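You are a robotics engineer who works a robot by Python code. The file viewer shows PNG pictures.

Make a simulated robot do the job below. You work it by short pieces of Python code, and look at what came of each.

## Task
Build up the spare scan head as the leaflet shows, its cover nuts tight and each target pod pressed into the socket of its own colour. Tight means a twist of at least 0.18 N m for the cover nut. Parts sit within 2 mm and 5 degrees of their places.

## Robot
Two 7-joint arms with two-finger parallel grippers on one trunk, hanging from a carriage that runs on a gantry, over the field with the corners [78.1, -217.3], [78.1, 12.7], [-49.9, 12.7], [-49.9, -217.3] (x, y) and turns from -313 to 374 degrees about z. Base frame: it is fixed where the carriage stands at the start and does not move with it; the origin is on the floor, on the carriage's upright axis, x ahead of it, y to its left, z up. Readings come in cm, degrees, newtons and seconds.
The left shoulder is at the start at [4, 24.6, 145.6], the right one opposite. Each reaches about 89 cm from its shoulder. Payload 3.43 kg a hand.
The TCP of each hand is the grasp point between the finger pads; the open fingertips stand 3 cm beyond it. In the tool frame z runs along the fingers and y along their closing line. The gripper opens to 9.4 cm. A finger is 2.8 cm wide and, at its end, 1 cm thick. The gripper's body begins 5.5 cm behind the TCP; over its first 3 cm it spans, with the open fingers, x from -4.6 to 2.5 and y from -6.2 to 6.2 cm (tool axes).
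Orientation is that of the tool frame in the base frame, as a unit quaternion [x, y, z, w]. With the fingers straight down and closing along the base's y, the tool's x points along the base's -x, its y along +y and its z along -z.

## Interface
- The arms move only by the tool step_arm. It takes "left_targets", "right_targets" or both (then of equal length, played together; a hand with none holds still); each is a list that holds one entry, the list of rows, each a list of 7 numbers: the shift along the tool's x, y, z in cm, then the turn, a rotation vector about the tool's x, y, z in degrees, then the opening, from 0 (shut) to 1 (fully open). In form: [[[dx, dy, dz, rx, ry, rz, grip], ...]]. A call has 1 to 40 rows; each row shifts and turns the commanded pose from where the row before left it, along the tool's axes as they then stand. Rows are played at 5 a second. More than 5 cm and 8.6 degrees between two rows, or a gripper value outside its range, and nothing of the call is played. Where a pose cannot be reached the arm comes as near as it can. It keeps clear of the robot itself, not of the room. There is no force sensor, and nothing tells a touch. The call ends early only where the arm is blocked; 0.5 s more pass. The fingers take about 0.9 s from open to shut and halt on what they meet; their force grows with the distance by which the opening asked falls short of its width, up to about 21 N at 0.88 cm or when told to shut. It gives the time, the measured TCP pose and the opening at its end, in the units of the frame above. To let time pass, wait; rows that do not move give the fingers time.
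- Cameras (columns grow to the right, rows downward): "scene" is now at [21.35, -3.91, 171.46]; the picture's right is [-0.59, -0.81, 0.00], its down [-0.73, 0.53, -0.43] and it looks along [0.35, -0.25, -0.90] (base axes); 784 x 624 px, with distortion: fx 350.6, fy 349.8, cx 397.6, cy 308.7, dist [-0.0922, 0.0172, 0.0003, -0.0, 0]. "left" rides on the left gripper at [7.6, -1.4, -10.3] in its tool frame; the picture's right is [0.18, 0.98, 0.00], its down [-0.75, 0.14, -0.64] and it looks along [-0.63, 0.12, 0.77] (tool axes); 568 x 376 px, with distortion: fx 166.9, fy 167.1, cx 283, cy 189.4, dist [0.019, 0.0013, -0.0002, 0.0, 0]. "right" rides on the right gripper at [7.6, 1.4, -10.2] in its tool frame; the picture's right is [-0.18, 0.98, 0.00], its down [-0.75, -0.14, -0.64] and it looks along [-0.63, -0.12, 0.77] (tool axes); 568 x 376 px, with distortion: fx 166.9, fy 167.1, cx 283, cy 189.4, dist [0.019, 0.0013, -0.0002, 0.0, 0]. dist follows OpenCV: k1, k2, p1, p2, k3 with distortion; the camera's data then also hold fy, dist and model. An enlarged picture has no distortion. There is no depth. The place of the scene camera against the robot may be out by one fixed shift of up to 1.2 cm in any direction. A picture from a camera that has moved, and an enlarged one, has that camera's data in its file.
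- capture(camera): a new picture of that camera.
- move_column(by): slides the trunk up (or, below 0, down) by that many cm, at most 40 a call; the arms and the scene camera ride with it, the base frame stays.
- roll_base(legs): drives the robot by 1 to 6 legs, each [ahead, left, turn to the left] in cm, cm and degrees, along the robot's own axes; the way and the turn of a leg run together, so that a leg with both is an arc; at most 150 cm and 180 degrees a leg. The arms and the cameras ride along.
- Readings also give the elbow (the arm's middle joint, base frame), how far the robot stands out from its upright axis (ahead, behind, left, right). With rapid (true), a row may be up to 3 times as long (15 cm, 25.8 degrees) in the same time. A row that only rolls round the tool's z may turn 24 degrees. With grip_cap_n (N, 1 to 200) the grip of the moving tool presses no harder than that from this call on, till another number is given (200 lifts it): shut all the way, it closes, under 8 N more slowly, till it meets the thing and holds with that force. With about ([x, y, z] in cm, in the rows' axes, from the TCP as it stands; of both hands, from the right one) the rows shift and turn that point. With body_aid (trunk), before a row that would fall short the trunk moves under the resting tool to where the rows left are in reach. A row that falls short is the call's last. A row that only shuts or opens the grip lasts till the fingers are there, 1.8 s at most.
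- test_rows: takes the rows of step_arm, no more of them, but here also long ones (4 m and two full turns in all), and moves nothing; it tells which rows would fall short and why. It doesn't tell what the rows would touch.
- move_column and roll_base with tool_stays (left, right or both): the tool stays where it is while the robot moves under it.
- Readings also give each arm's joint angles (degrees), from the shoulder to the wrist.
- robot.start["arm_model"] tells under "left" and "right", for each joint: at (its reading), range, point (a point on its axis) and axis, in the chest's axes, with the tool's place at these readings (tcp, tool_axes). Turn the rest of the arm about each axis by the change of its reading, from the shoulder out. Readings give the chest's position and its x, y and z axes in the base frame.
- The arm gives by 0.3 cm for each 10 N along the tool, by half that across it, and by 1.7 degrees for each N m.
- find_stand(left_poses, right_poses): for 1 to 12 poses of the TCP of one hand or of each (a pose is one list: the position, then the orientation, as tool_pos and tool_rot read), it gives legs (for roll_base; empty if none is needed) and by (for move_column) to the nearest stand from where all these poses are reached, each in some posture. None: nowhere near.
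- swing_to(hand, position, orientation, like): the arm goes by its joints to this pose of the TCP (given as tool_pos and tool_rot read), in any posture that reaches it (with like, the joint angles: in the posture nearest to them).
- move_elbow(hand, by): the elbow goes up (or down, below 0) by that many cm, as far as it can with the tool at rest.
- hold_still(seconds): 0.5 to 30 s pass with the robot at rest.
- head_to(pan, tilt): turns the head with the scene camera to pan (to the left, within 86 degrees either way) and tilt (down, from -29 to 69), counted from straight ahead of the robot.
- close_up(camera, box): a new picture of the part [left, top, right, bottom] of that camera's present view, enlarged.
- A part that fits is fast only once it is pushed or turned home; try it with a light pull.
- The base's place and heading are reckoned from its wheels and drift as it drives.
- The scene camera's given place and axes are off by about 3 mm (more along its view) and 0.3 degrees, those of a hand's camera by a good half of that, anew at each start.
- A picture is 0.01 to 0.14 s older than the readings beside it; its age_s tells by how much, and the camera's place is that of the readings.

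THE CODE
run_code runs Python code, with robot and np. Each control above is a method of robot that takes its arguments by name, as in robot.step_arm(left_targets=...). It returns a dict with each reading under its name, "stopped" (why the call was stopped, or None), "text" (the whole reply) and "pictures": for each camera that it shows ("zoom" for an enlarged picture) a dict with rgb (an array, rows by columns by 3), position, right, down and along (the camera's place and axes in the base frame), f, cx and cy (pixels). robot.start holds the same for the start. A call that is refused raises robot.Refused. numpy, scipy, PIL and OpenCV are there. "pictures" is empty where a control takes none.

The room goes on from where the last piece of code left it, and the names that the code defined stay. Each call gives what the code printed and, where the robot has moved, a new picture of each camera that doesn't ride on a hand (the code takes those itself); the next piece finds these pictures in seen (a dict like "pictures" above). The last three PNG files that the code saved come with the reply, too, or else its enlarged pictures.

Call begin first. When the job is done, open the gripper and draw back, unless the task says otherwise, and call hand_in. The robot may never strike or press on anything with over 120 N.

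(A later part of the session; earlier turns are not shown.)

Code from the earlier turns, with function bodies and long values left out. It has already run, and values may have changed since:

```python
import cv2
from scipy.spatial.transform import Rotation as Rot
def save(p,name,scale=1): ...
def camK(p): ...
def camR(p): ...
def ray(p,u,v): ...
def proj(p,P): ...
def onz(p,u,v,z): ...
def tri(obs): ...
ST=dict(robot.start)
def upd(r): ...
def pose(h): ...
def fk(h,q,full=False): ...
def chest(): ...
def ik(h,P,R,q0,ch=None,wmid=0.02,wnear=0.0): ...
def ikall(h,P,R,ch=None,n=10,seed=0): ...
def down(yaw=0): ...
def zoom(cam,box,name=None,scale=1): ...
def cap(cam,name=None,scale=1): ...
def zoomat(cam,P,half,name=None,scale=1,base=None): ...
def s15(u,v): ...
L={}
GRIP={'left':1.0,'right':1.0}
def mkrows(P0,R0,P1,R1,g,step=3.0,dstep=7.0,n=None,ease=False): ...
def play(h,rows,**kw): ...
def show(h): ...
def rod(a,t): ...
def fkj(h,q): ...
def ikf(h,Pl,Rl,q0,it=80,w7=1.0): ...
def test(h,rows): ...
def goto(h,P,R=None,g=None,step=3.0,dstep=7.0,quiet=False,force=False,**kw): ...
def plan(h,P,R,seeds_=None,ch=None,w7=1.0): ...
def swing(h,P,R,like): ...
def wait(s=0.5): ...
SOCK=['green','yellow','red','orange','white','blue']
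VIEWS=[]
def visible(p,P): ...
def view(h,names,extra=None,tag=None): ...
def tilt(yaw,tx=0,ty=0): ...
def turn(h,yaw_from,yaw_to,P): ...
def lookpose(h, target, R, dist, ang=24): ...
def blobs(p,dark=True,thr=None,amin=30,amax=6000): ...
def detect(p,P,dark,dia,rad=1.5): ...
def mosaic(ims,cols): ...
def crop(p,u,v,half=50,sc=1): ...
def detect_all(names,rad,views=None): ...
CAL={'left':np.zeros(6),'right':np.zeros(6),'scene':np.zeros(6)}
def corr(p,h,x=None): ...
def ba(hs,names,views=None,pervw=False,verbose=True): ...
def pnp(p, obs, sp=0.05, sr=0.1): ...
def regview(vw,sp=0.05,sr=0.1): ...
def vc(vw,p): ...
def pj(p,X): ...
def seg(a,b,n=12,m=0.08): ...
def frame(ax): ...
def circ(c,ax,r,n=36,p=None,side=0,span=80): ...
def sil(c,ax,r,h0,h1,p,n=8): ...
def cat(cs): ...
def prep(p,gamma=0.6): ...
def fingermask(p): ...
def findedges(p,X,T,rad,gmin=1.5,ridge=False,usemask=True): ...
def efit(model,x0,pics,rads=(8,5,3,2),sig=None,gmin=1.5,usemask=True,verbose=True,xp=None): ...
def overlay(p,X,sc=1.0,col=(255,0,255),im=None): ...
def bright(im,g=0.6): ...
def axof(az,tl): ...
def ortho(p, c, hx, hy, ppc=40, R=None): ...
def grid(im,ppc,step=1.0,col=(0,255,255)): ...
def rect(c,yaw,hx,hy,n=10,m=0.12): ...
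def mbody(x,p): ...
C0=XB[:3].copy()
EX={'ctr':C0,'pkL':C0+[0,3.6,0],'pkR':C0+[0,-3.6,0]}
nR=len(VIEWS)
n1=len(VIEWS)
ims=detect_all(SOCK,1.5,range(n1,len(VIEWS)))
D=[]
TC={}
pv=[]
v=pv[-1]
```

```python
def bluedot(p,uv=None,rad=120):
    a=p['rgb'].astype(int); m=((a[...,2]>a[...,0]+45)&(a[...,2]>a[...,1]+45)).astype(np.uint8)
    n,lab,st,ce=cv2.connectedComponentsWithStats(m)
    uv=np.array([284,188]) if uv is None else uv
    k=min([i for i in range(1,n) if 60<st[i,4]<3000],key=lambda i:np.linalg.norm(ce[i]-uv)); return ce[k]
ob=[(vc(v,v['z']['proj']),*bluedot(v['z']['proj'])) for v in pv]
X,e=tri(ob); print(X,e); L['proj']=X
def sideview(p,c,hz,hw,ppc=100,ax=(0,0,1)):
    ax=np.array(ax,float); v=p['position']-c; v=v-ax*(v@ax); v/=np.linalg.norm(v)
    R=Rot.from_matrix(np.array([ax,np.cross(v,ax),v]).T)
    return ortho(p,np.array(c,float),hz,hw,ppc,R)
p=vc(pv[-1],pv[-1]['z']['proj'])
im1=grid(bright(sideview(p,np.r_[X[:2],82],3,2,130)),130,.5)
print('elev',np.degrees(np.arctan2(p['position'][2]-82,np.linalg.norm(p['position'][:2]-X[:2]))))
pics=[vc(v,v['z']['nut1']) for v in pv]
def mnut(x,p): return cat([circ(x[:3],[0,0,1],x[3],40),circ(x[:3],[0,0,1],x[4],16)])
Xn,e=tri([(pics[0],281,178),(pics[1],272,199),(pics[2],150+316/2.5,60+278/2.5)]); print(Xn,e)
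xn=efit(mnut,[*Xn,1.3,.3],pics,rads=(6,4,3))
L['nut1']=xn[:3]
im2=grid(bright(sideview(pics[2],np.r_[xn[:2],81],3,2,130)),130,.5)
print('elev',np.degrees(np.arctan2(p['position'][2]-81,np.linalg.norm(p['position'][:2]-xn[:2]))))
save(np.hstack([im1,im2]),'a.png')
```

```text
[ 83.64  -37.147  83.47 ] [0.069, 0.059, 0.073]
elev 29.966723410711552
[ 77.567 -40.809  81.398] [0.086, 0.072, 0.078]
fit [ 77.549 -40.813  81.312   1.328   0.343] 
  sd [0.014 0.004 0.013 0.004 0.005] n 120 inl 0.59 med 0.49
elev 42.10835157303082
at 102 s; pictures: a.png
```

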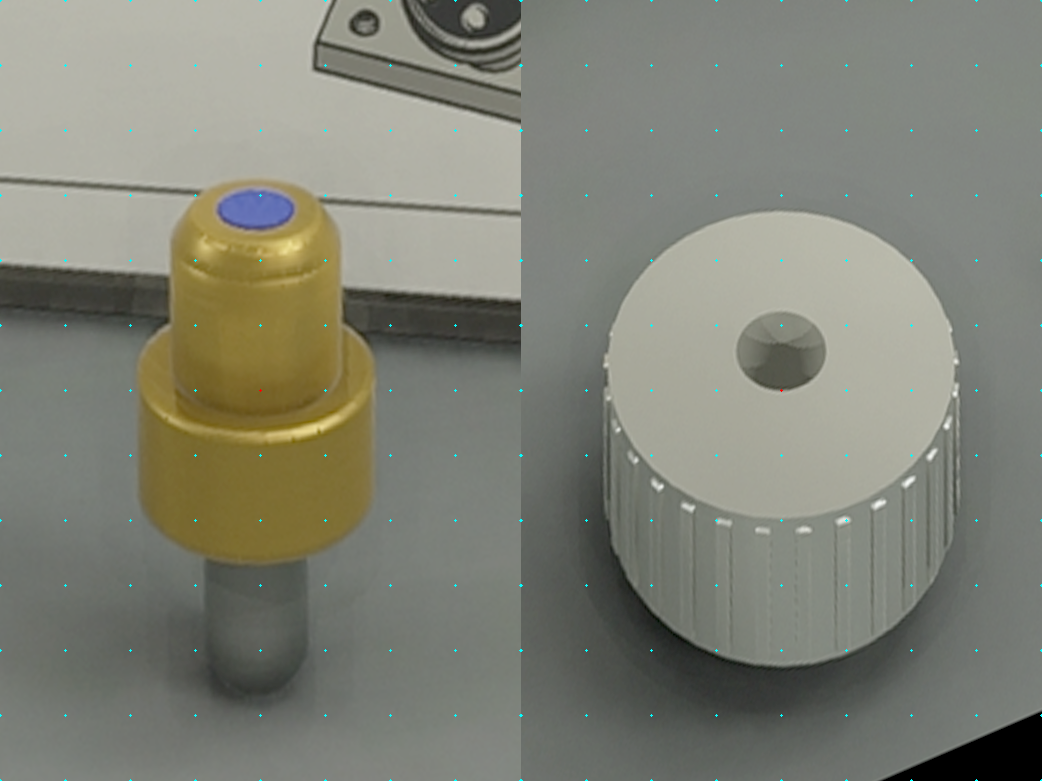

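```python
def rel(h,d=(0,0,0),rv=None,g=None,step=2.0,dstep=6.0,n=None,about=None,quiet=True,**kw):
    P0,R0=pose(h); g=GRIP[h] if g is None else g
    dR=Rot.identity() if rv is None else Rot.from_rotvec(np.radians(rv))
    P1=P0+np.array(d,float)
    if about is not None: P1=P1+(dR.apply(P0-about)-(P0-about))
    rows=mkrows(P0,R0,P1,dR*R0,g,step,dstep,n); r=play(h,rows,**kw)
    if not quiet: show(h)
    return r
def grip(h,w,cap_=None):
    kw={} if cap_ is None else dict(grip_cap_n=cap_)
    r=play(h,[[0,0,0,0,0,0,float(np.clip(w/9.4,0,1))]],**kw); print('width',ST[h+'_gripper_width']); return r
def toolcam(p,h):
    q=dict(p); q['position']=TC[h][0]; q['right'],q['down'],q['along']=TC[h][1].as_matrix().T; return q
def toolof(p,h):
    R=Rot.from_matrix(camR(p))*TC[h][1].inv(); return p['position']-R.apply(TC[h][0]),R
def zc(h,P,half=48,base=None):
    return corr(zoomat(h,P,half,base=base),h)
goto('left',[80,-37.2,92],down(0),g=4.5/9.4)
goto('left',[*L['proj'][:2],88.4],down(0)); wait()
p=zc('left',L['proj']); X=onz(p,*bluedot(p),83.47); P,R=toolof(p,'left'); print(X,P,R.inv().apply(X-P))
save(p,'a.png',1.5); cap('left','b.png',1.5)
```

```text
err [-0.16  0.09 -0.2 ] [-0.229 -0.344 -0.229] q [58.2, 45.6, -98.4, 71.0, -52.8, -10.7, 113.4] w 4.49
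err [-0.1   -0.133  0.05 ] [-0.229  0.     0.115] q [56.7, 34.8, -99.0, 51.3, -51.2, -4.3, 107.4] w 4.49
Traceback (most recent call last):
  File "code28", line 21, in <module>
    p=zc('left',L['proj']); X=onz(p,*bluedot(p),83.47); P,R=toolof(p,'left'); print(X,P,R.inv().apply(X-P))
                                     ~~~~~~~^^^
  File "code27", line 6, in bluedot
    k=min([i for i in range(1,n) if 60<st[i,4]<3000],key=lambda i:np.linalg.norm(ce[i]-uv)); return ce[k]
ValueError: min() iterable argument is empty
at 105 s; pictures: scene, 426_zoom.png
```

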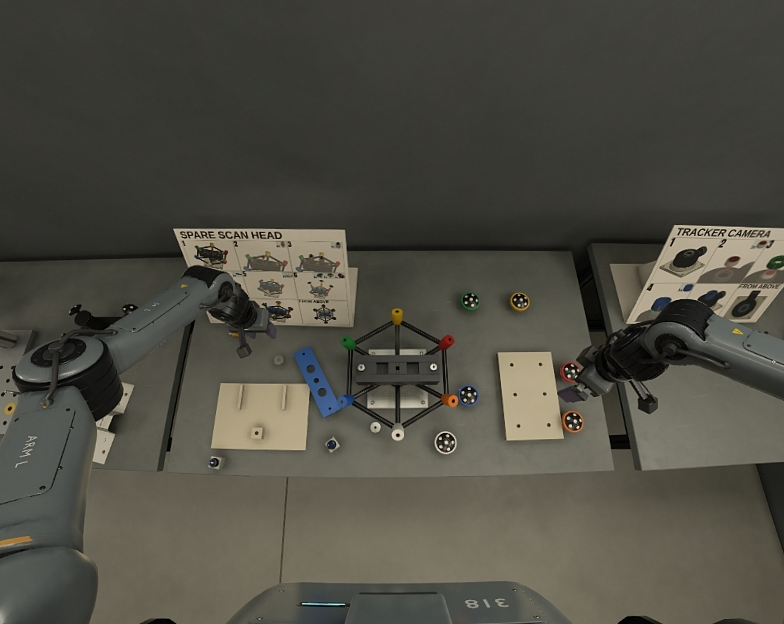

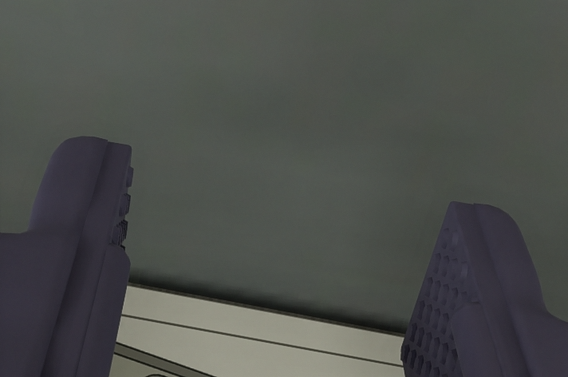

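```python
b=cap('left','b.png',2); print(proj(b,L['proj'])); show('left')
zoomat('scene',[80,-37,81],66,'a.png',1.3)
print(p['position'],p['along'],p['cx'],p['cy'],p['f'],pj(p,L['proj'][None]))
```

```text
[285.489 150.785]
left [ 83.76 -37.38  88.44] rot vs down [-0.229  0.     0.115] w 4.49 q [56.7, 34.9, -98.9, 51.5, -51.1, -4.3, 107.4] t 105.2
[ 76.054 -38.894  98.622] [ 0.632  0.117 -0.766] 269.1 416.0 989.0 [[289.791 190.806]]
at 105 s; pictures: b.png, a.png
```

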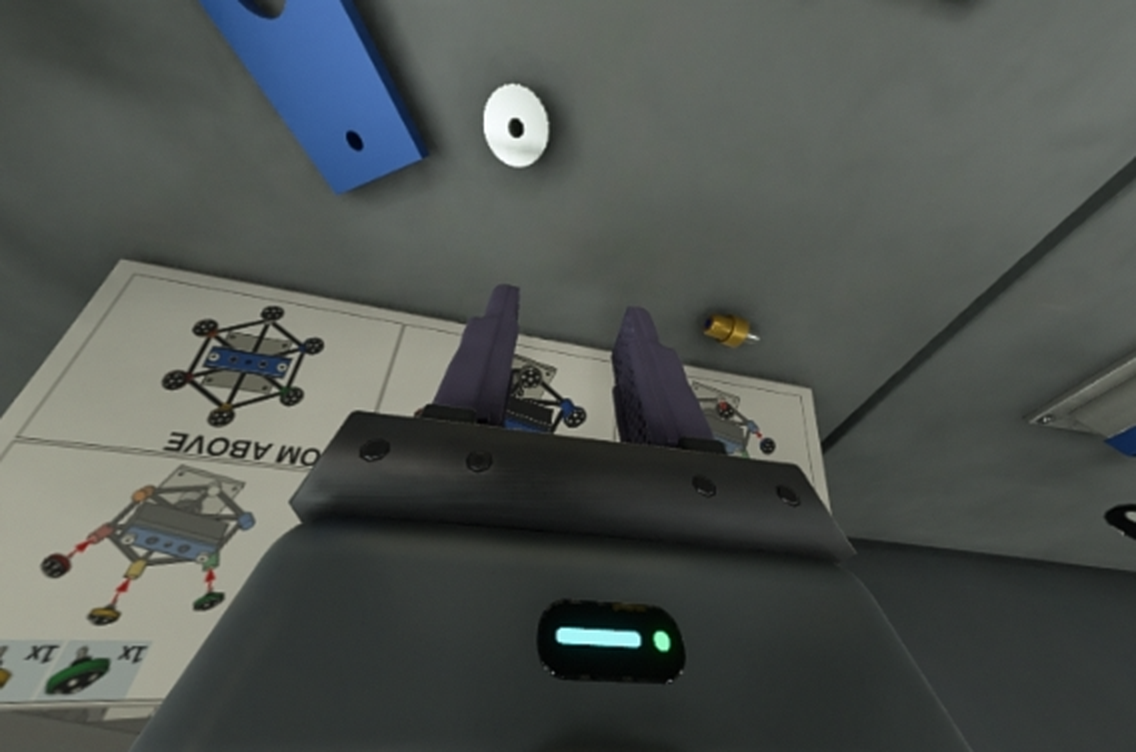

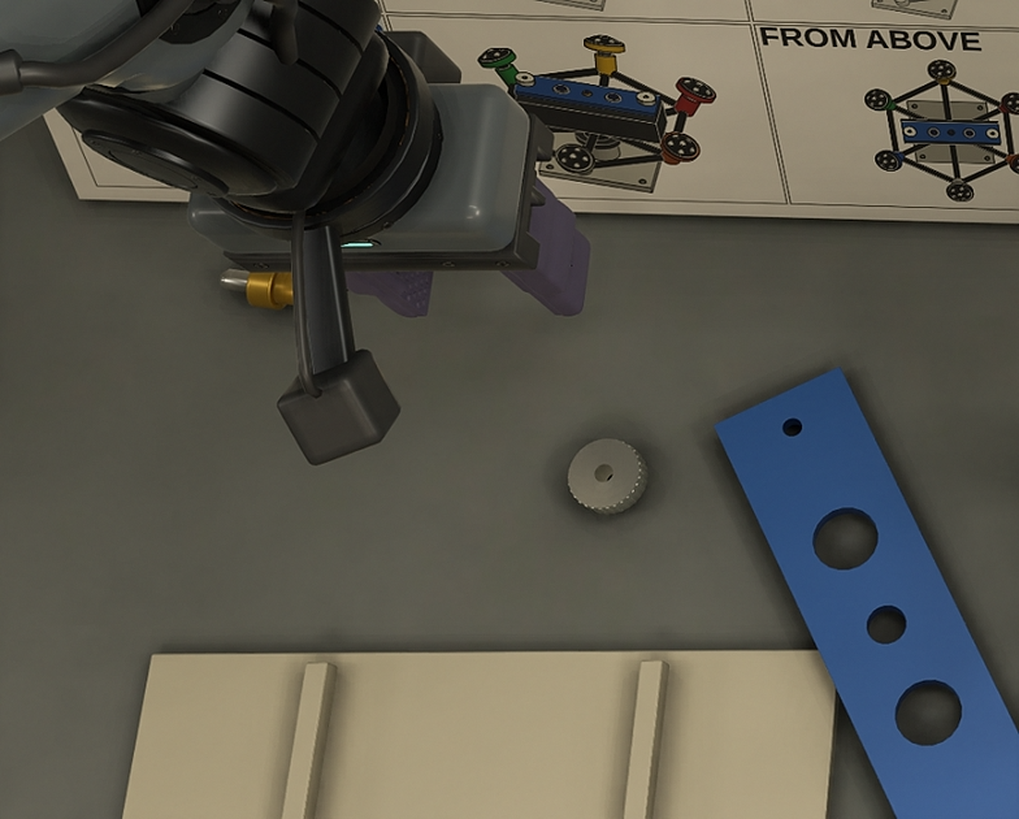

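```python
q=toolcam(p,'left')
def ony(p,u,v,y):
    o,w=ray(p,u,v); return o+w*(y-o[1])/w[1]
print('tip R',ony(q,450,201,2.245),ony(q,401,358,2.245))
wait(2)
b=corr(cap('left'),'left'); X=onz(b,729/2,330/2,80.9); print(X)
L['proj']=X
z=zc('left',X); save(z,'a.png',2)
s3=cap('scene'); zoomat('scene',[75,-100,83],110,'b.png')
print(ST['chest position'],ST['trunk travel left (down, up)'])
```

```text
tip R [1.475 2.245 2.656] [-1.222  2.245  2.455]
[ 84.957 -27.063  80.9  ]
[33.74, -73.11, 149.84] [-65.0, 13.1]
at 107 s; pictures: scene, a.png, b.png
```

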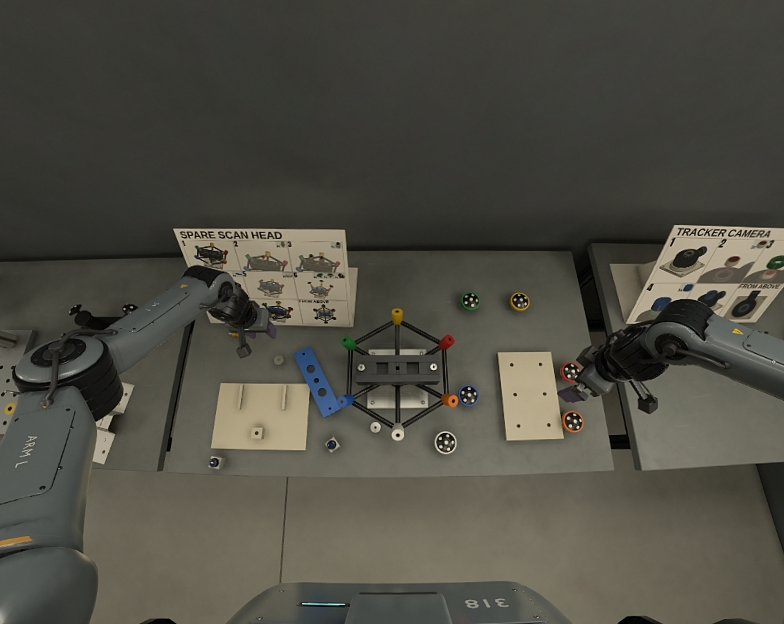

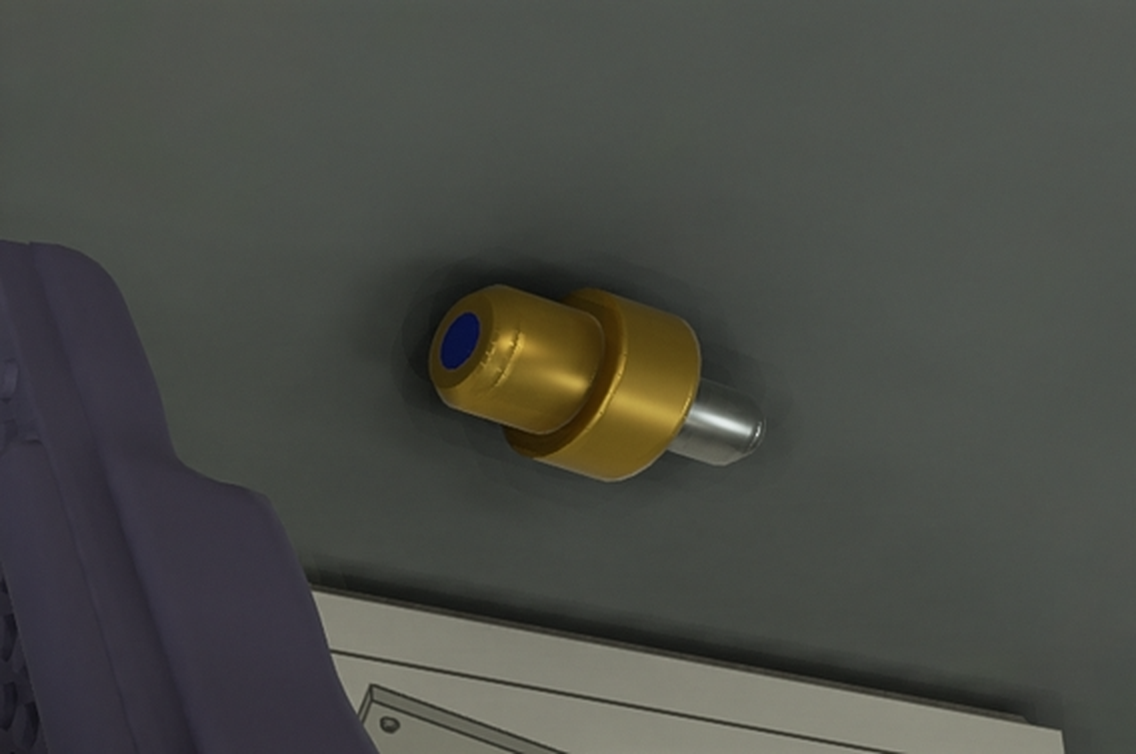

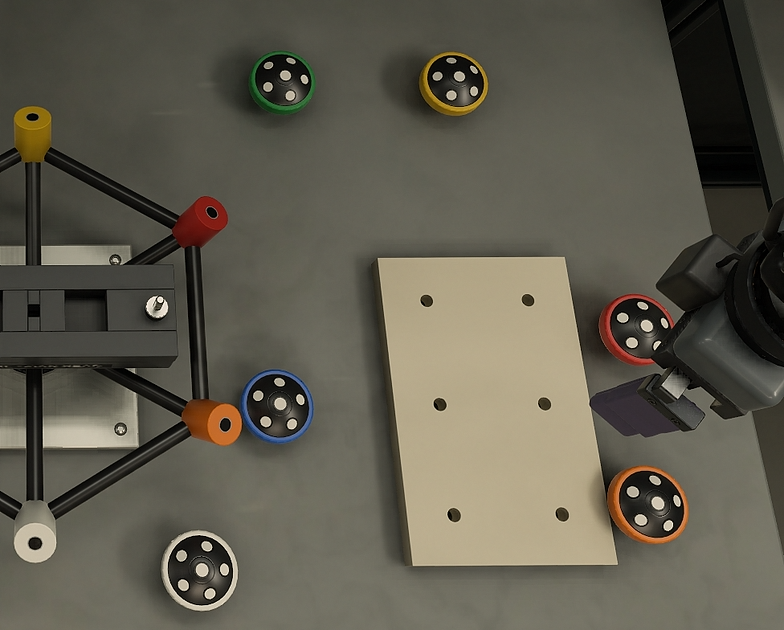

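```python
def mproj_geo(c,ax,p,S,stem=True):
    # c = centre of lens disc; S: r_lens, r_barrel, r_collar, r_stem, d_collartop, d_collarbottom
    cs=[circ(c,ax,S[0],14)]+sil(c,ax,S[1],-S[4]+.35,-.35,p,6)+sil(c,ax,S[2],-S[5]+.12,-S[4]-.12,p,8)+[circ(c-ax*S[5],ax,S[2]-.02,14,p,1,70)]
    if stem: cs+=sil(c,ax,S[3],-S[5]-.9,-S[5]-.55,p,4)
    return cat(cs)
p=vc(pv[2],pv[2]['z']['proj'])
m=lambda x,p: mproj_geo(np.r_[x[:2],83.42],np.array([0,0,1.]),p,x[2:])
xs=efit(m,[83.64,-37.12,.3,.65,.9,.4,1.25,2.22],[p],rads=(5,3,2),sig=[1,.05,.1,.1,.1,.1,.01,.1]); SP=xs[2:]
im0=overlay(p,m(xs,p)[0])
z_a=z
goto('left',[84.5,-27,91],down(-90),g=3.2/9.4); wait()
z_b=zc('left',L['proj'])
c,e=tri([(z_a,*bluedot(z_a)),(z_b,*bluedot(z_b))]) if 0 else (None,None)
save(mosaic([im0,z_a['rgb'],z_b['rgb'],cap('left')['rgb'][:377].repeat(1,0) if 0 else z_b['rgb']],2),'a.png'); cap('left','b.png',1.5)
```

```text
fit [ 83.668 -37.106   0.3     0.663   0.895   0.396   1.25    2.212] 
  sd [0.159 0.017 0.1   0.011 0.01  0.01  0.01  0.098] n 50 inl 1.0 med 0.18
err [0.01 0.22 0.09] [ 0.324  0.    -0.162] q [68.3, 37.8, -125.6, 47.8, -40.6, 15.5, 22.9] w 3.2
at 111 s; pictures: scene, a.png, b.png
```

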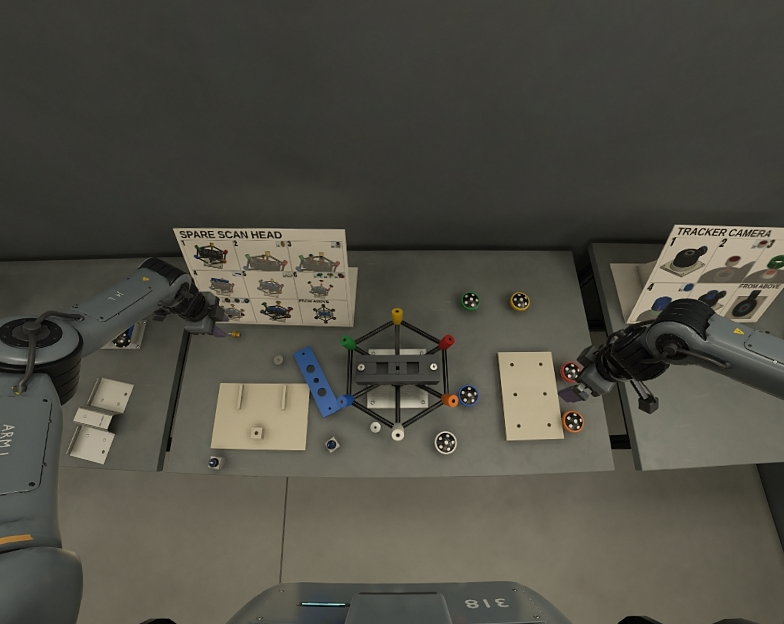

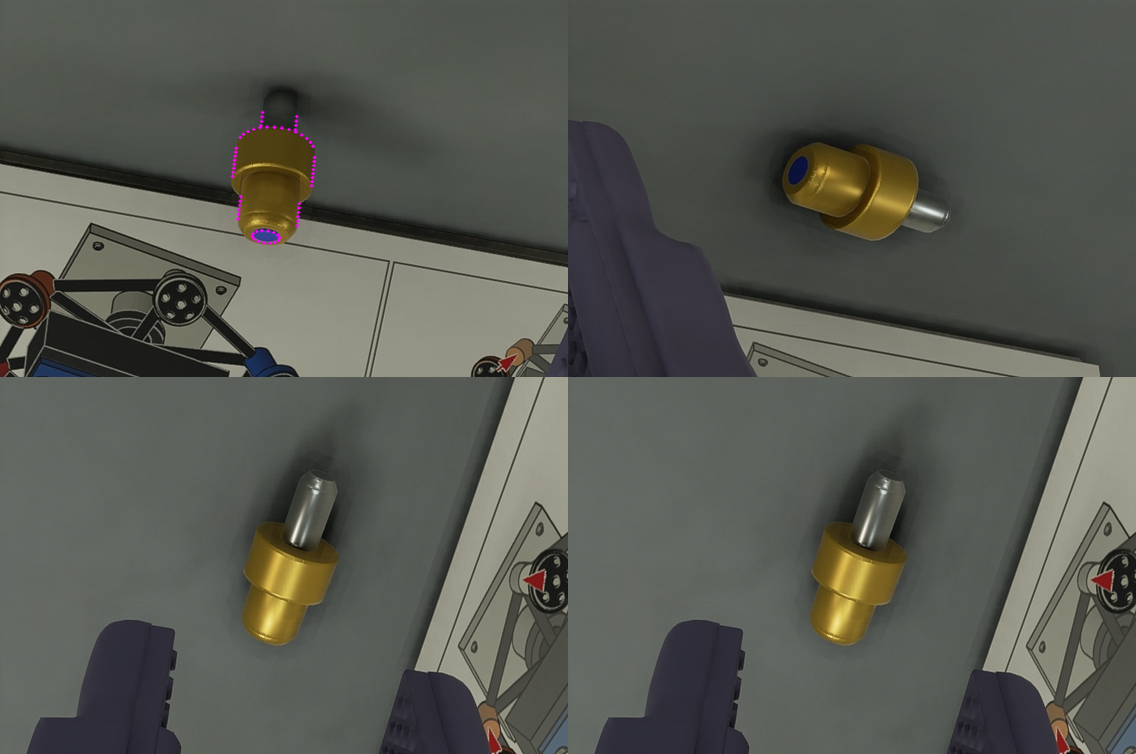

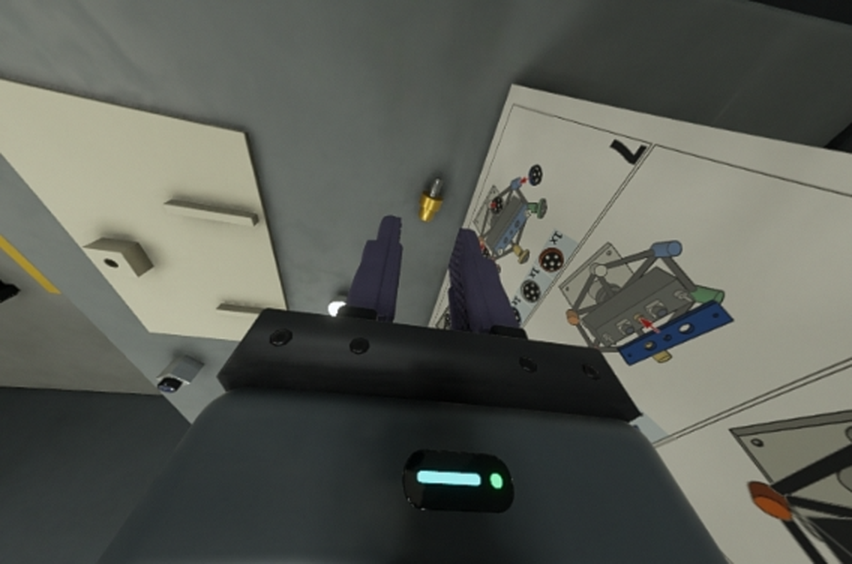

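```python
cA=onz(z_a,230,170,80.7); print(cA)
tip,e=tri([(z_a,376,217),(z_b,320,96)]); print('tip',tip,e)
def axv(az,el): return axof(az,90-el)
m=lambda x,p: mproj_geo(x[:3],axv(x[3],x[4]),p,SP)
d=cA-tip; xl=efit(m,[*cA,np.degrees(np.arctan2(d[1],d[0])),-10],[z_a,z_b],rads=(12,8,5,3,2),sig=[1,1,1,30,30])
ax=axv(xl[3],xl[4]); print(ax,(xl[:3]-tip)@ax)
im=mosaic([overlay(p,m(xl,p)[0]) for p in(z_a,z_b)],2)
save(im,'a.png')
save(grid(bright(sideview(z_b,xl[:3]-ax*2,2.6,1.5,130,ax)),130,.5),'b.png')
b=corr(cap('left'),'left')
print('leaflet corner',onz(b,513/1.5,85/1.5,80.0),onz(z_b,497,0,80),onz(z_b,418,290,80))
```

```text
[ 84.843 -28.427  80.7  ]
tip [ 85.178 -25.078  80.996] [0.0, 0.0]
fit [ 84.806 -28.596  80.716 -96.139  -6.227] 
  sd [0.013 0.011 0.024 0.399 0.653] n 107 inl 0.79 med 0.54
[-0.106 -0.988 -0.108] 3.5468117250183866
leaflet corner [ 88.857 -18.816  80.   ] [ 88.281 -22.974  80.   ] [ 88.497 -29.213  80.   ]
at 111 s; pictures: a.png, b.png
```

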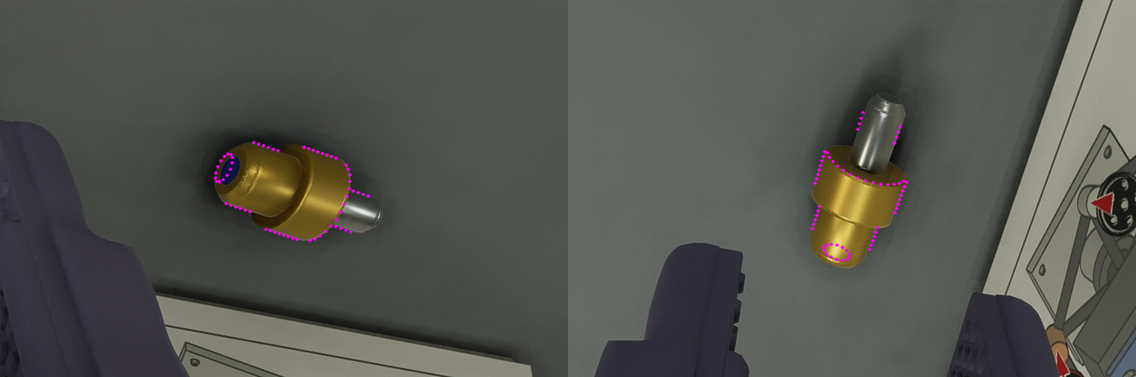

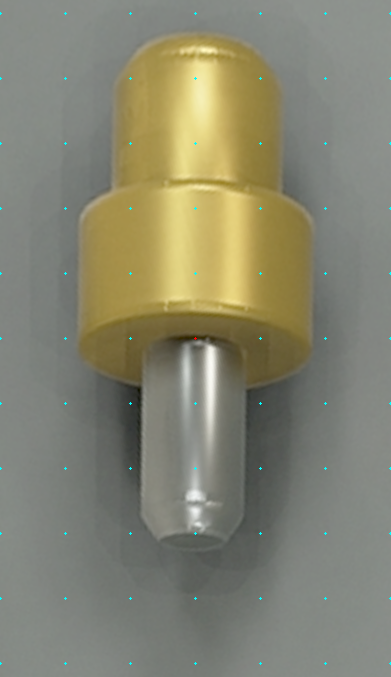

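```python
ctop=xl[:3]-ax*1.1; print(ctop)
xt=-ax; zt=np.array([0,0,-1.]); zt=zt-xt*(zt@xt); zt/=np.linalg.norm(zt)
Rg=Rot.from_matrix(np.array([xt,np.cross(zt,xt),zt]).T)
Pg=ctop-Rg.apply([-1.3,0,2.42]); print(Pg,[Pg+Rg.apply([s*1.4,0,3]) for s in(1,-1)])
goto('left',Pg+[0,0,2.2],Rg,g=3.0/9.4,step=1.5); wait()
z_c=zc('left',ctop)
m2=lambda x,p: mproj_geo(np.r_[x[:2],xl[2]],axv(x[2],xl[4]),p,SP*[1,1,1,1,.88,.95],True)
m3=lambda x,p: tuple(a[14:] for a in m2(x,p))
x=efit(m3,[xl[0],xl[1],xl[3]],[z_c],rads=(12,8,5,3))
P,R=toolof(z_c,'left'); ct=np.r_[x[:2],xl[2]]-axv(x[2],xl[4])*1.1; print('collar top in tool',R.inv().apply(ct-P),P)
save(overlay(z_c,m3(x,z_c)[0],1.5),'a.png')
```

```text
[ 84.923 -27.509  80.835]
[ 85.033 -26.485  83.382] [array([ 85.217, -24.778,  80.551]), array([ 84.919, -27.545,  80.248])]
err [-0.163  0.015  0.088] [-0.378  0.04  -0.194] q [57.1, 24.9, -126.3, 23.9, -38.5, 19.4, 15.3] w 3.0
fit [ 84.897 -28.645 -97.417] 
  sd [0.01 0.01 0.3 ] n 50 inl 0.82 med 0.72
collar top in tool [-1.406 -0.042  4.712] [ 85.194 -26.655  85.666]
at 112 s; pictures: scene, a.png
```

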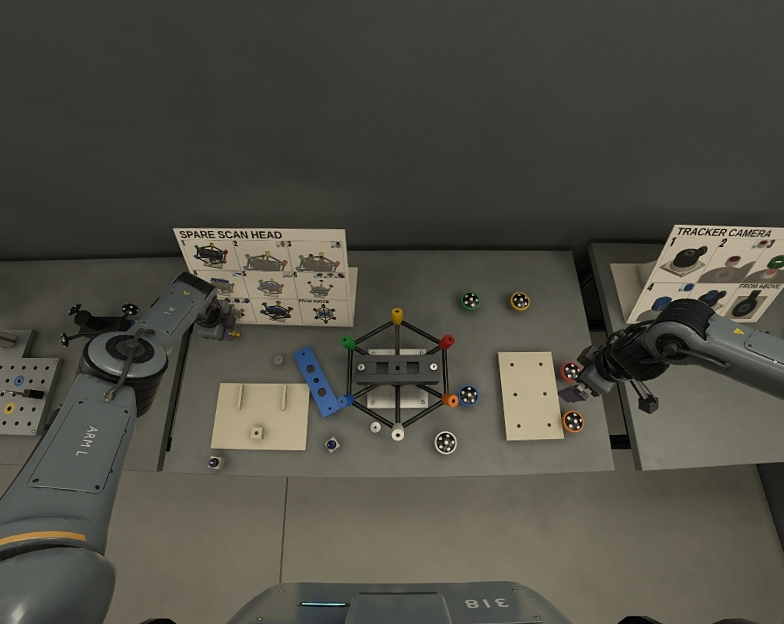

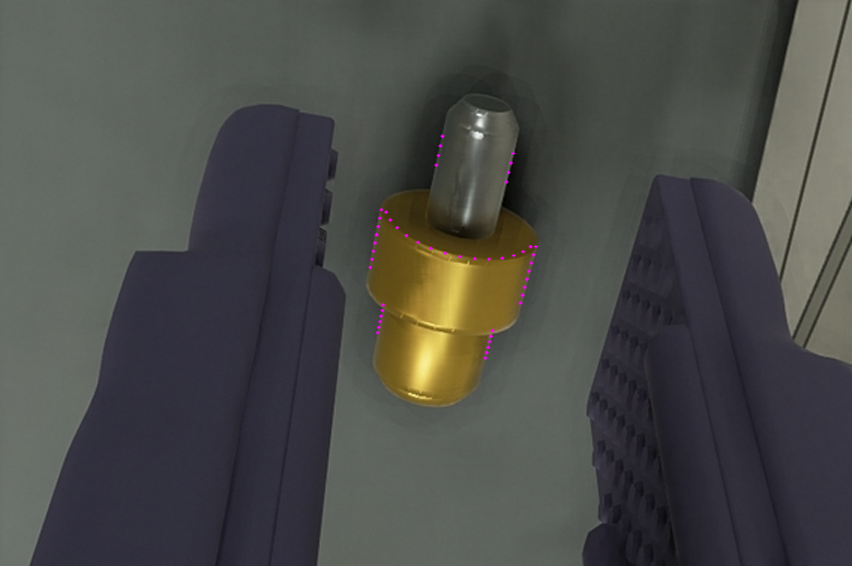

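```python
rel('right',[0,0,6])
rel('left',[0,0,1.5])
r=upd(robot.move_column(by=-6,tool_stays='left')); wait(); show('left'); print(ST['chest position'])
def chk():
    z=zc('left',ctop); x=efit(m3,[xl[0],xl[1],xl[3]],[z],rads=(16,12,8,5,3),verbose=False)
    P,R=toolof(z,'left'); ct=np.r_[x[:2],xl[2]]-axv(x[2],xl[4])*1.1; t=R.inv().apply(ct-P); print('collar top in tool',t,P,x)
    save(overlay(z,m3(x,z)[0],1.5),'a.png'); return t,R
t,R=chk()
rel('left',R.apply(t-[-1.2,0,2.42])+[0,0,1.0],step=1.0); wait()
t,R=chk()
```

```text
left [ 85.06 -26.39  87.19] rot vs down [  4.786   4.527 -96.241] w 3.0 q [70.5, 40.0, -121.6, 53.0, -46.5, 6.1, 15.8] t 116.2
[33.65, -73.22, 143.56]
collar top in tool [-1.649 -0.038  6.292] [ 85.091 -26.413  87.262] [ 84.801 -28.489 -97.068]
collar top in tool [-1.184 -0.014  3.291] [ 85.099 -26.574  84.229] [ 84.847 -28.498 -97.378]
at 118 s; pictures: scene, a.png
```

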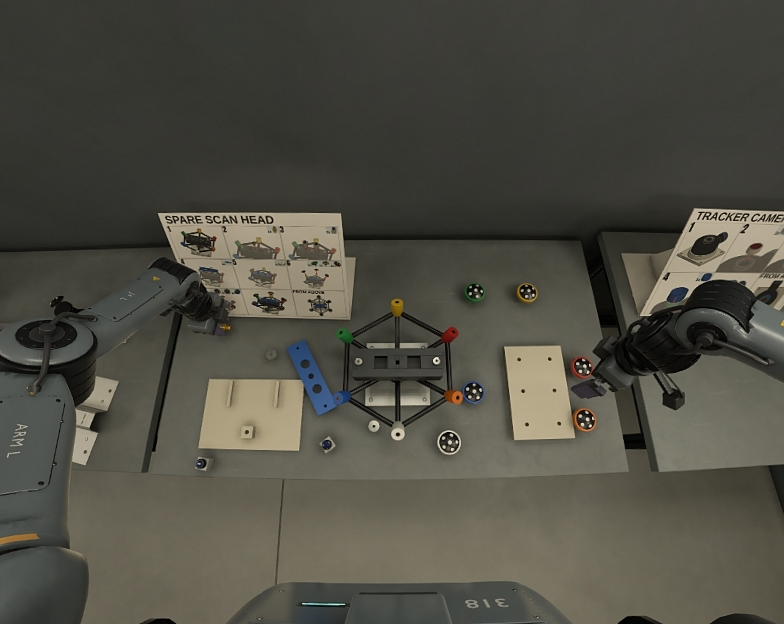

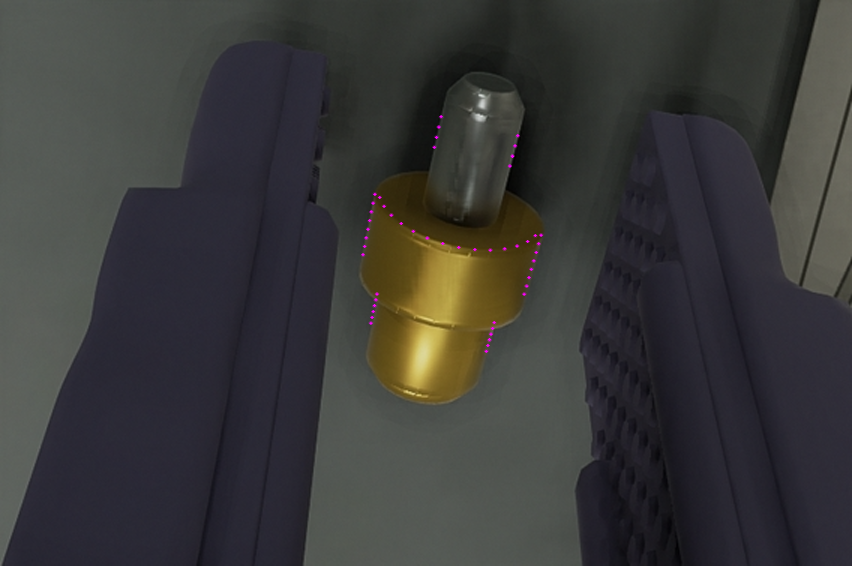

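```python
rel('left',R.apply(t-[-1.2,0,2.38]),step=0.5); wait(); show('left')
grip('left',0,7); wait(); print(ST['left_gripper_width'])
z=zc('left',ctop); im1=z['rgb']
grip('left',0,200); 
rel('left',[0,0,2],step=0.7); rel('left',[-3,0,4]); wait(); show('left')
def zt(h,Pt,half=48):
    P,R=pose(h); return zc(h,P+R.apply(Pt),half)
z=zt('left',[-0.7,0,2.4]); save(np.hstack([im1,z['rgb']]),'a.png',1.3)
```

```text
left [ 84.93 -26.58  83.32] rot vs down [  4.786   4.527 -96.241] w 3.0 q [64.5, 34.6, -121.7, 42.8, -43.1, 9.5, 14.7] t 118.9
width 1.75
1.75
width 1.67
left [ 82.08 -26.4   89.35] rot vs down [  4.786   4.527 -96.241] w 1.67 q [73.3, 48.0, -119.5, 66.3, -48.7, -0.5, 17.1] t 124.4
at 124 s; pictures: scene, a.png
```

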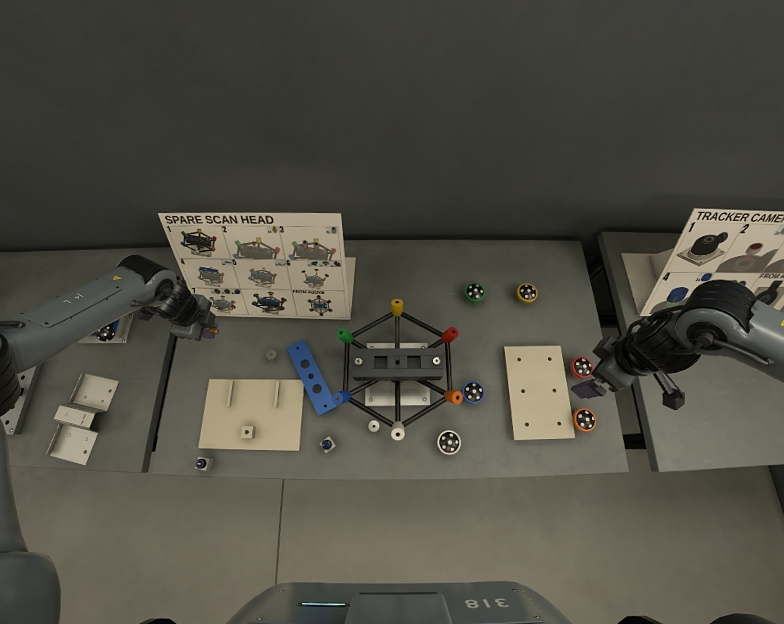

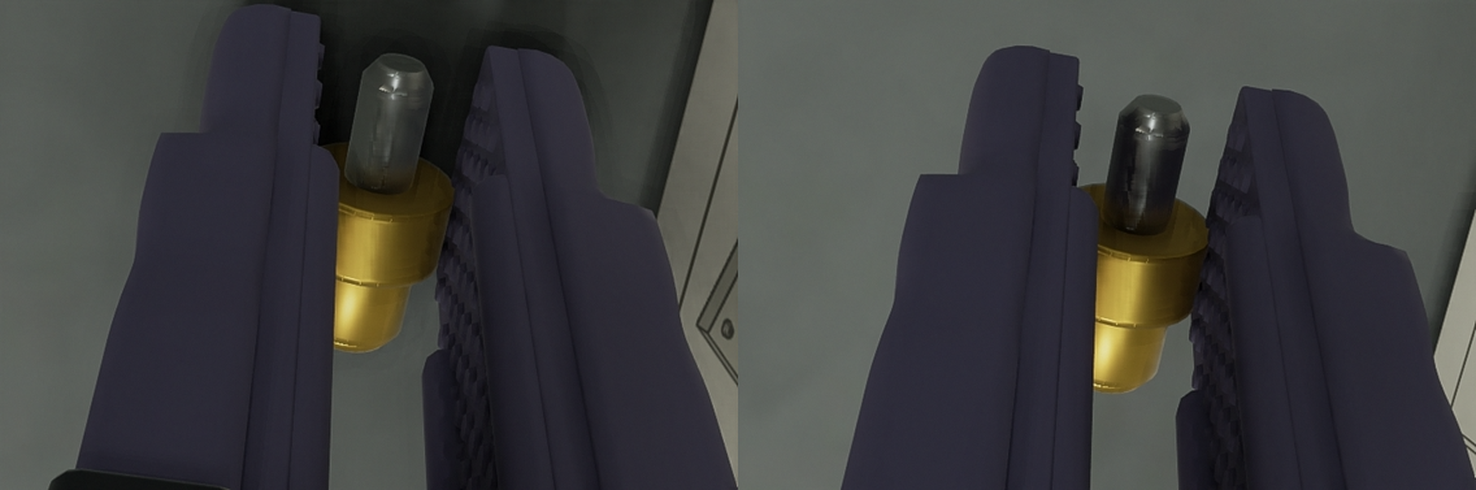

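```python
goto('left',[74,-32,96],down(-90),step=2)
r=upd(robot.move_column(by=13)); show('left'); show('right'); print(ST['chest position'])
def Rxz(x,z):
    z=np.array(z,float);z/=np.linalg.norm(z); x=np.array(x,float); x=x-z*(x@z); x/=np.linalg.norm(x); return Rot.from_matrix(np.array([x,np.cross(z,x),z]).T)
for H in([68,-68,108],[64,-70,106]):
  for th in(30,45):
    c,s=np.cos(np.radians(th)),np.sin(np.radians(th))
    Rl=Rxz([0,c,-s],[0,-s,-c]); Pl=np.array(H)-Rl.apply([-1.2,0,2.4])
    print(H,th,'L',plan('left',Pl,Rl,[ST['left_joint angles']]))
    for sx in(-1,1):
        Rr=Rxz([sx,0,0],[0,c,-s]); Pr=np.array(H)-Rr.apply([0,0,3.2])
        print('   R',sx,plan('right',Pr,Rr,[ST['right_joint angles']]))
```

```text
err [ 0.13 -0.14 -0.02] [ 0.    -0.162 -0.   ] q [80.0, 64.2, -116.7, 97.7, -54.8, -9.0, 31.9] w 1.67
left [ 74.04 -31.98 108.89] rot vs down [  0.127  -0.127 -90.   ] w 1.67 q [80.4, 64.1, -117.4, 97.7, -54.4, -8.8, 31.9] t 128.1
right [  67.98 -112.05  116.82] rot vs down [-0.353 -0.118 45.178] w 9.4 q [91.2, 74.5, -118.0, 118.7, -66.1, -12.5, 86.1] t 128.1
[33.61, -73.09, 156.71]
[68, -68, 108] 30 L [(array([ 56.,  45., -95., 111., -43., -15.,  50.]), 33, array([ 59., -27., 142.]))]
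   R -1 [(array([ 35.,  39., -80., 100., -27.,   4., 122.]), 44, array([  54., -117.,  134.]))]
   R 1 [(array([ 42.,  39., -90., 100., -20.,   6., -54.]), 44, array([  56., -117.,  136.]))]
[68, -68, 108] 45 L [(array([ 45.,  50., -89., 107., -31.,  -2.,  37.]), 37, array([ 55., -24., 140.]))]
   R -1 [(array([ 40.,  35., -80., 104., -39., -13., 131.]), 40, array([  57., -115.,  135.]))]
   R 1 [(array([ 49.,  36., -92., 105., -31., -10., -44.]), 39, array([  60., -115.,  138.]))]
[64, -70, 106] 30 L [(array([ 49.,  43., -93., 113., -41., -22.,  48.]), 31, array([ 58., -28., 139.]))]
   R -1 [(array([ 31.,  43., -82., 103., -23.,   4., 118.]), 41, array([  52., -118.,  134.]))]
   R 1 [(array([ 36.,  43., -89., 103., -18.,   5., -59.]), 41, array([  53., -119.,  135.]))]
[64, -70, 106] 45 L [(array([ 39.,  49., -88., 109., -29.,  -7.,  34.]), 35, array([ 53., -25., 138.]))]
   R -1 [(array([ 35.,  40., -81., 108., -34., -15., 126.]), 36, array([  54., -117.,  134.]))]
   R 1 [(array([ 42.,  40., -90., 109., -29., -13., -50.]), 35, array([  56., -117.,  136.]))]
at 128 s; pictures: scene
```

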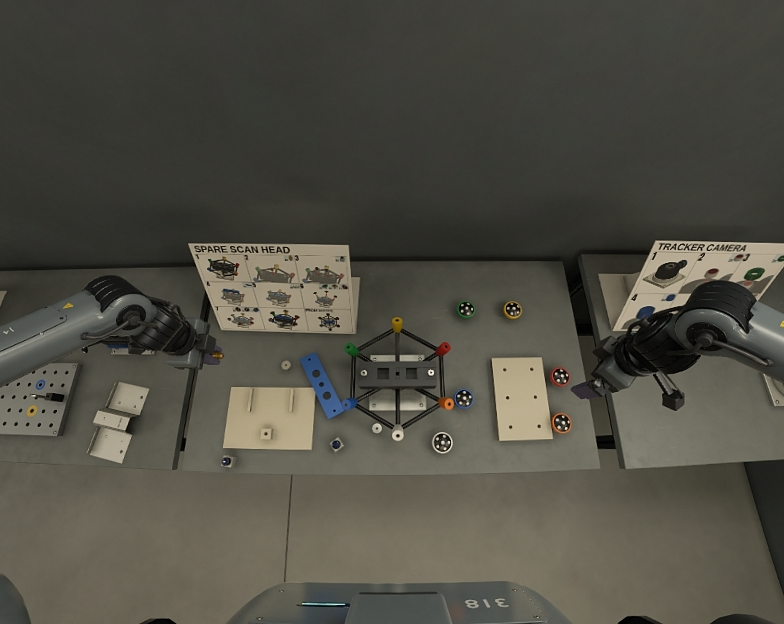

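```python
H=np.array([68,-66,107.]); th=40; c,s=np.cos(np.radians(th)),np.sin(np.radians(th))
Rl=Rxz([0,c,-s],[0,-s,-c]); Pl=H-Rl.apply([-1.2,0,2.4])
goto('left',Pl,Rl,step=2.5)
Rr=Rxz([-1,0,0],[0,c,-s]); Pr=H-Rr.apply([0,0,3.2+6])
goto('right',Pr,Rr,g=2.8/9.4); wait()
zr=zc('right',H); zl=zc('left',H); zs=zoomat('scene',H,65)
save(np.hstack([zr['rgb'],zl['rgb']]),'a.png',1.2); save(zs,'b.png')
```

```text
err [-0.14  -0.042 -0.047] [ 0.055 -0.104 -0.048] q [61.0, 49.9, -109.0, 108.7, -23.9, -2.5, 43.4] w 1.67
err [0.18  0.148 0.026] [ 0.158 -0.007 -0.256] q [60.1, 42.0, -104.8, 110.5, -19.7, -3.4, 139.3] w 2.81
at 135 s; pictures: scene, a.png, b.png
```

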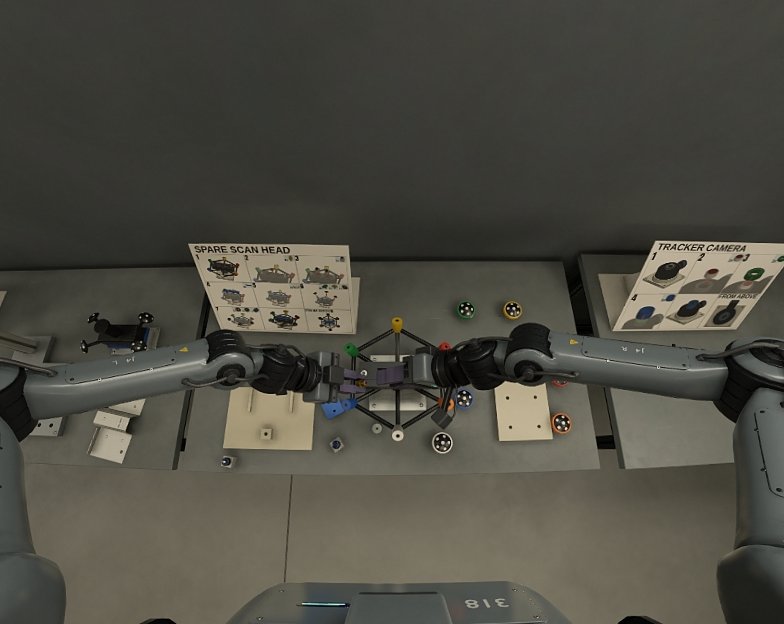

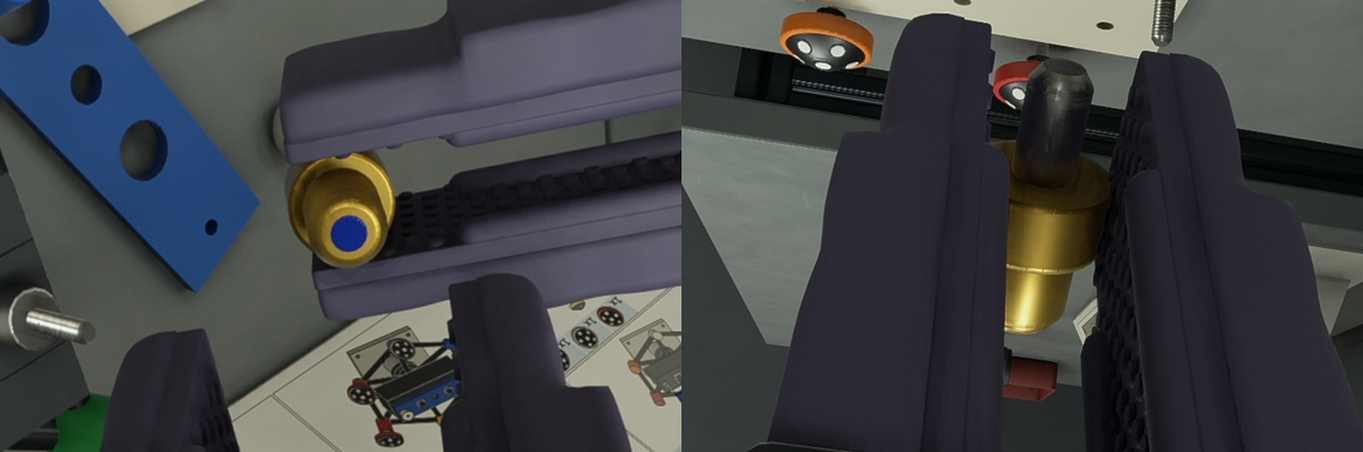

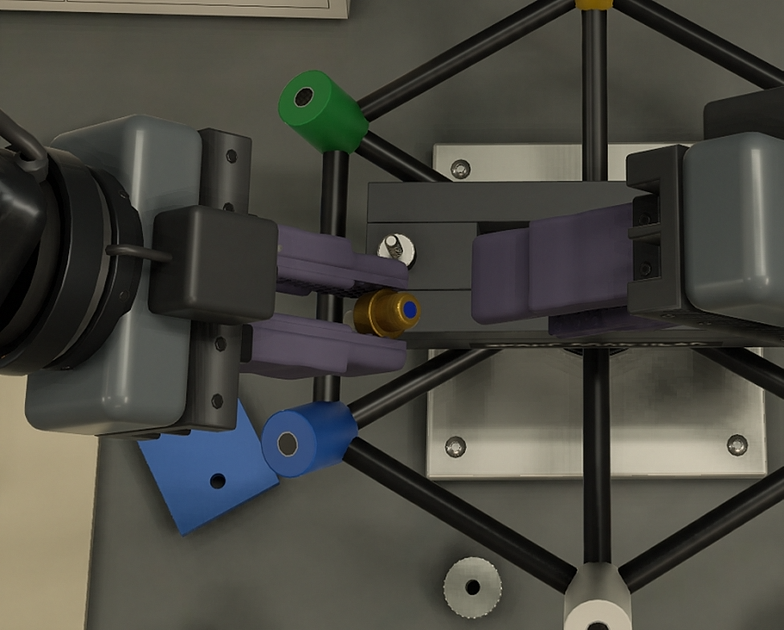

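```python
SP=np.array([.3,.655,.895,.396,1.17,2.15])
def mpj(c,ax,p,lens):
    cs=[circ(c,ax,SP[0],16)] if lens else []
    if lens: cs+=[circ(c-ax*SP[4],ax,SP[2],20,p,-1,110)]+sil(c,ax,SP[2],-SP[5]+.1,-SP[4]-.1,p,5)+sil(c,ax,SP[1],-SP[4]+.3,-.3,p,4)
    else: cs+=sil(c,ax,SP[2],-SP[5]+.1,-SP[4]-.1,p,6)+sil(c,ax,SP[1],-SP[4]+.5,-.25,p,5)+sil(c,ax,SP[3],-SP[5]-1.1,-SP[5]-.1,p,8)+[circ(c-ax*SP[5],ax,SP[2],14,p,1,60),circ(c-ax*(SP[4]+.03),ax,SP[2],10,p,1,50)]
    return cat(cs)
Pl_,Rl_=toolof(zl,'left'); Pr_,Rr_=toolof(zr,'right')
o,w=ray(zr,*bluedot(zr,np.array([290,195]))); n_=Rl_.apply([0,1,0]); X=o+w*((Pl_-o)@n_)/(w@n_); print(X,Rl_.inv().apply(X-Pl_),Rr_.inv().apply(X-Pr_))
def mm(x,p):
    return mpj(Pl_+Rl_.apply(x[:3]),Rl_.apply([-np.cos(np.radians(x[3])),0,np.sin(np.radians(x[3]))]),p,p is zr)
x0=[*Rl_.inv().apply(X-Pl_),0]
x1=efit(mm,x0,[zl],rads=(12,8,5,3),sig=[1,.3,1,10])
x2=efit(mm,x0,[zr],rads=(8,5,3),sig=[1,.01,1,10])
save(np.hstack([overlay(zr,mm(x2,zr)[0]),overlay(zl,mm(x1,zl)[0])]),'a.png',1.3)
```

```text
[ 67.999 -66.77  107.804] [-2.237  0.     2.276] [0.151 0.047 8.047]
fit [-2.245 -0.027  2.116 -3.285] 
  sd [0.105 0.021 0.111 1.421] n 39 inl 0.82 med 0.4
fit [-2.229  0.002  2.296 -4.956] 
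  sd [0.043 0.011 0.013 0.574] n 35 inl 0.63 med 0.35
at 135 s; pictures: a.png
```

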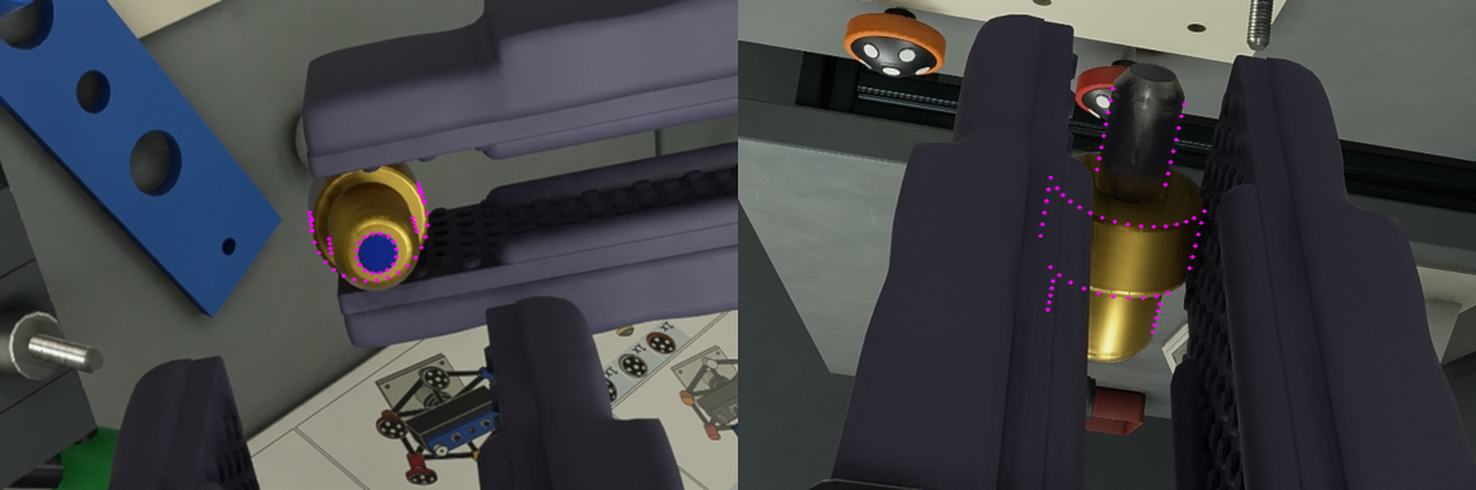

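```python
axl=Rl_.apply([-np.cos(np.radians(-4)),0,np.sin(np.radians(-4))])
Rr=Rxz(Rr_.apply([1,0,0]),-axl)
goto('right',X-Rr.apply([0,0,4.0]),Rr,step=1.5); wait()
def chk():
    zr=zc('right',H); zl=zc('left',H); zs=zoomat('scene',H,65)
    Pl_,Rl_=toolof(zl,'left'); Pr_,Rr_=toolof(zr,'right')
    o,w=ray(zr,*bluedot(zr,pj(zr,X[None])[0])); n_=Rl_.apply([0,1,0]); Y=o+w*((Pl_-o)@n_)/(w@n_)
    t=Rr_.inv().apply(Y-Pr_); print('lens',Y,'in left',Rl_.inv().apply(Y-Pl_),'in right',t,'by model',Rr_.inv().apply(Pl_+Rl_.apply([-2.24,0,2.28])-Pr_))
    save(np.hstack([zr['rgb'],zl['rgb']]),'a.png',1.2); save(zs['rgb'][160:460,200:600],'b.png',2); return t,Rr_
t,Rr_=chk()
```

```text
err [ 0.129 -0.082 -0.002] [0.132 0.032 0.071] q [59.0, 34.4, -104.6, 105.5, -22.2, -7.9, 141.2] w 2.81
lens [ 67.989 -66.67  107.5  ] in left [-1.964  0.     2.445] in right [ 0.147 -0.049  4.312] by model [0.147 0.097 4.025]
at 136 s; pictures: scene, a.png, b.png
```

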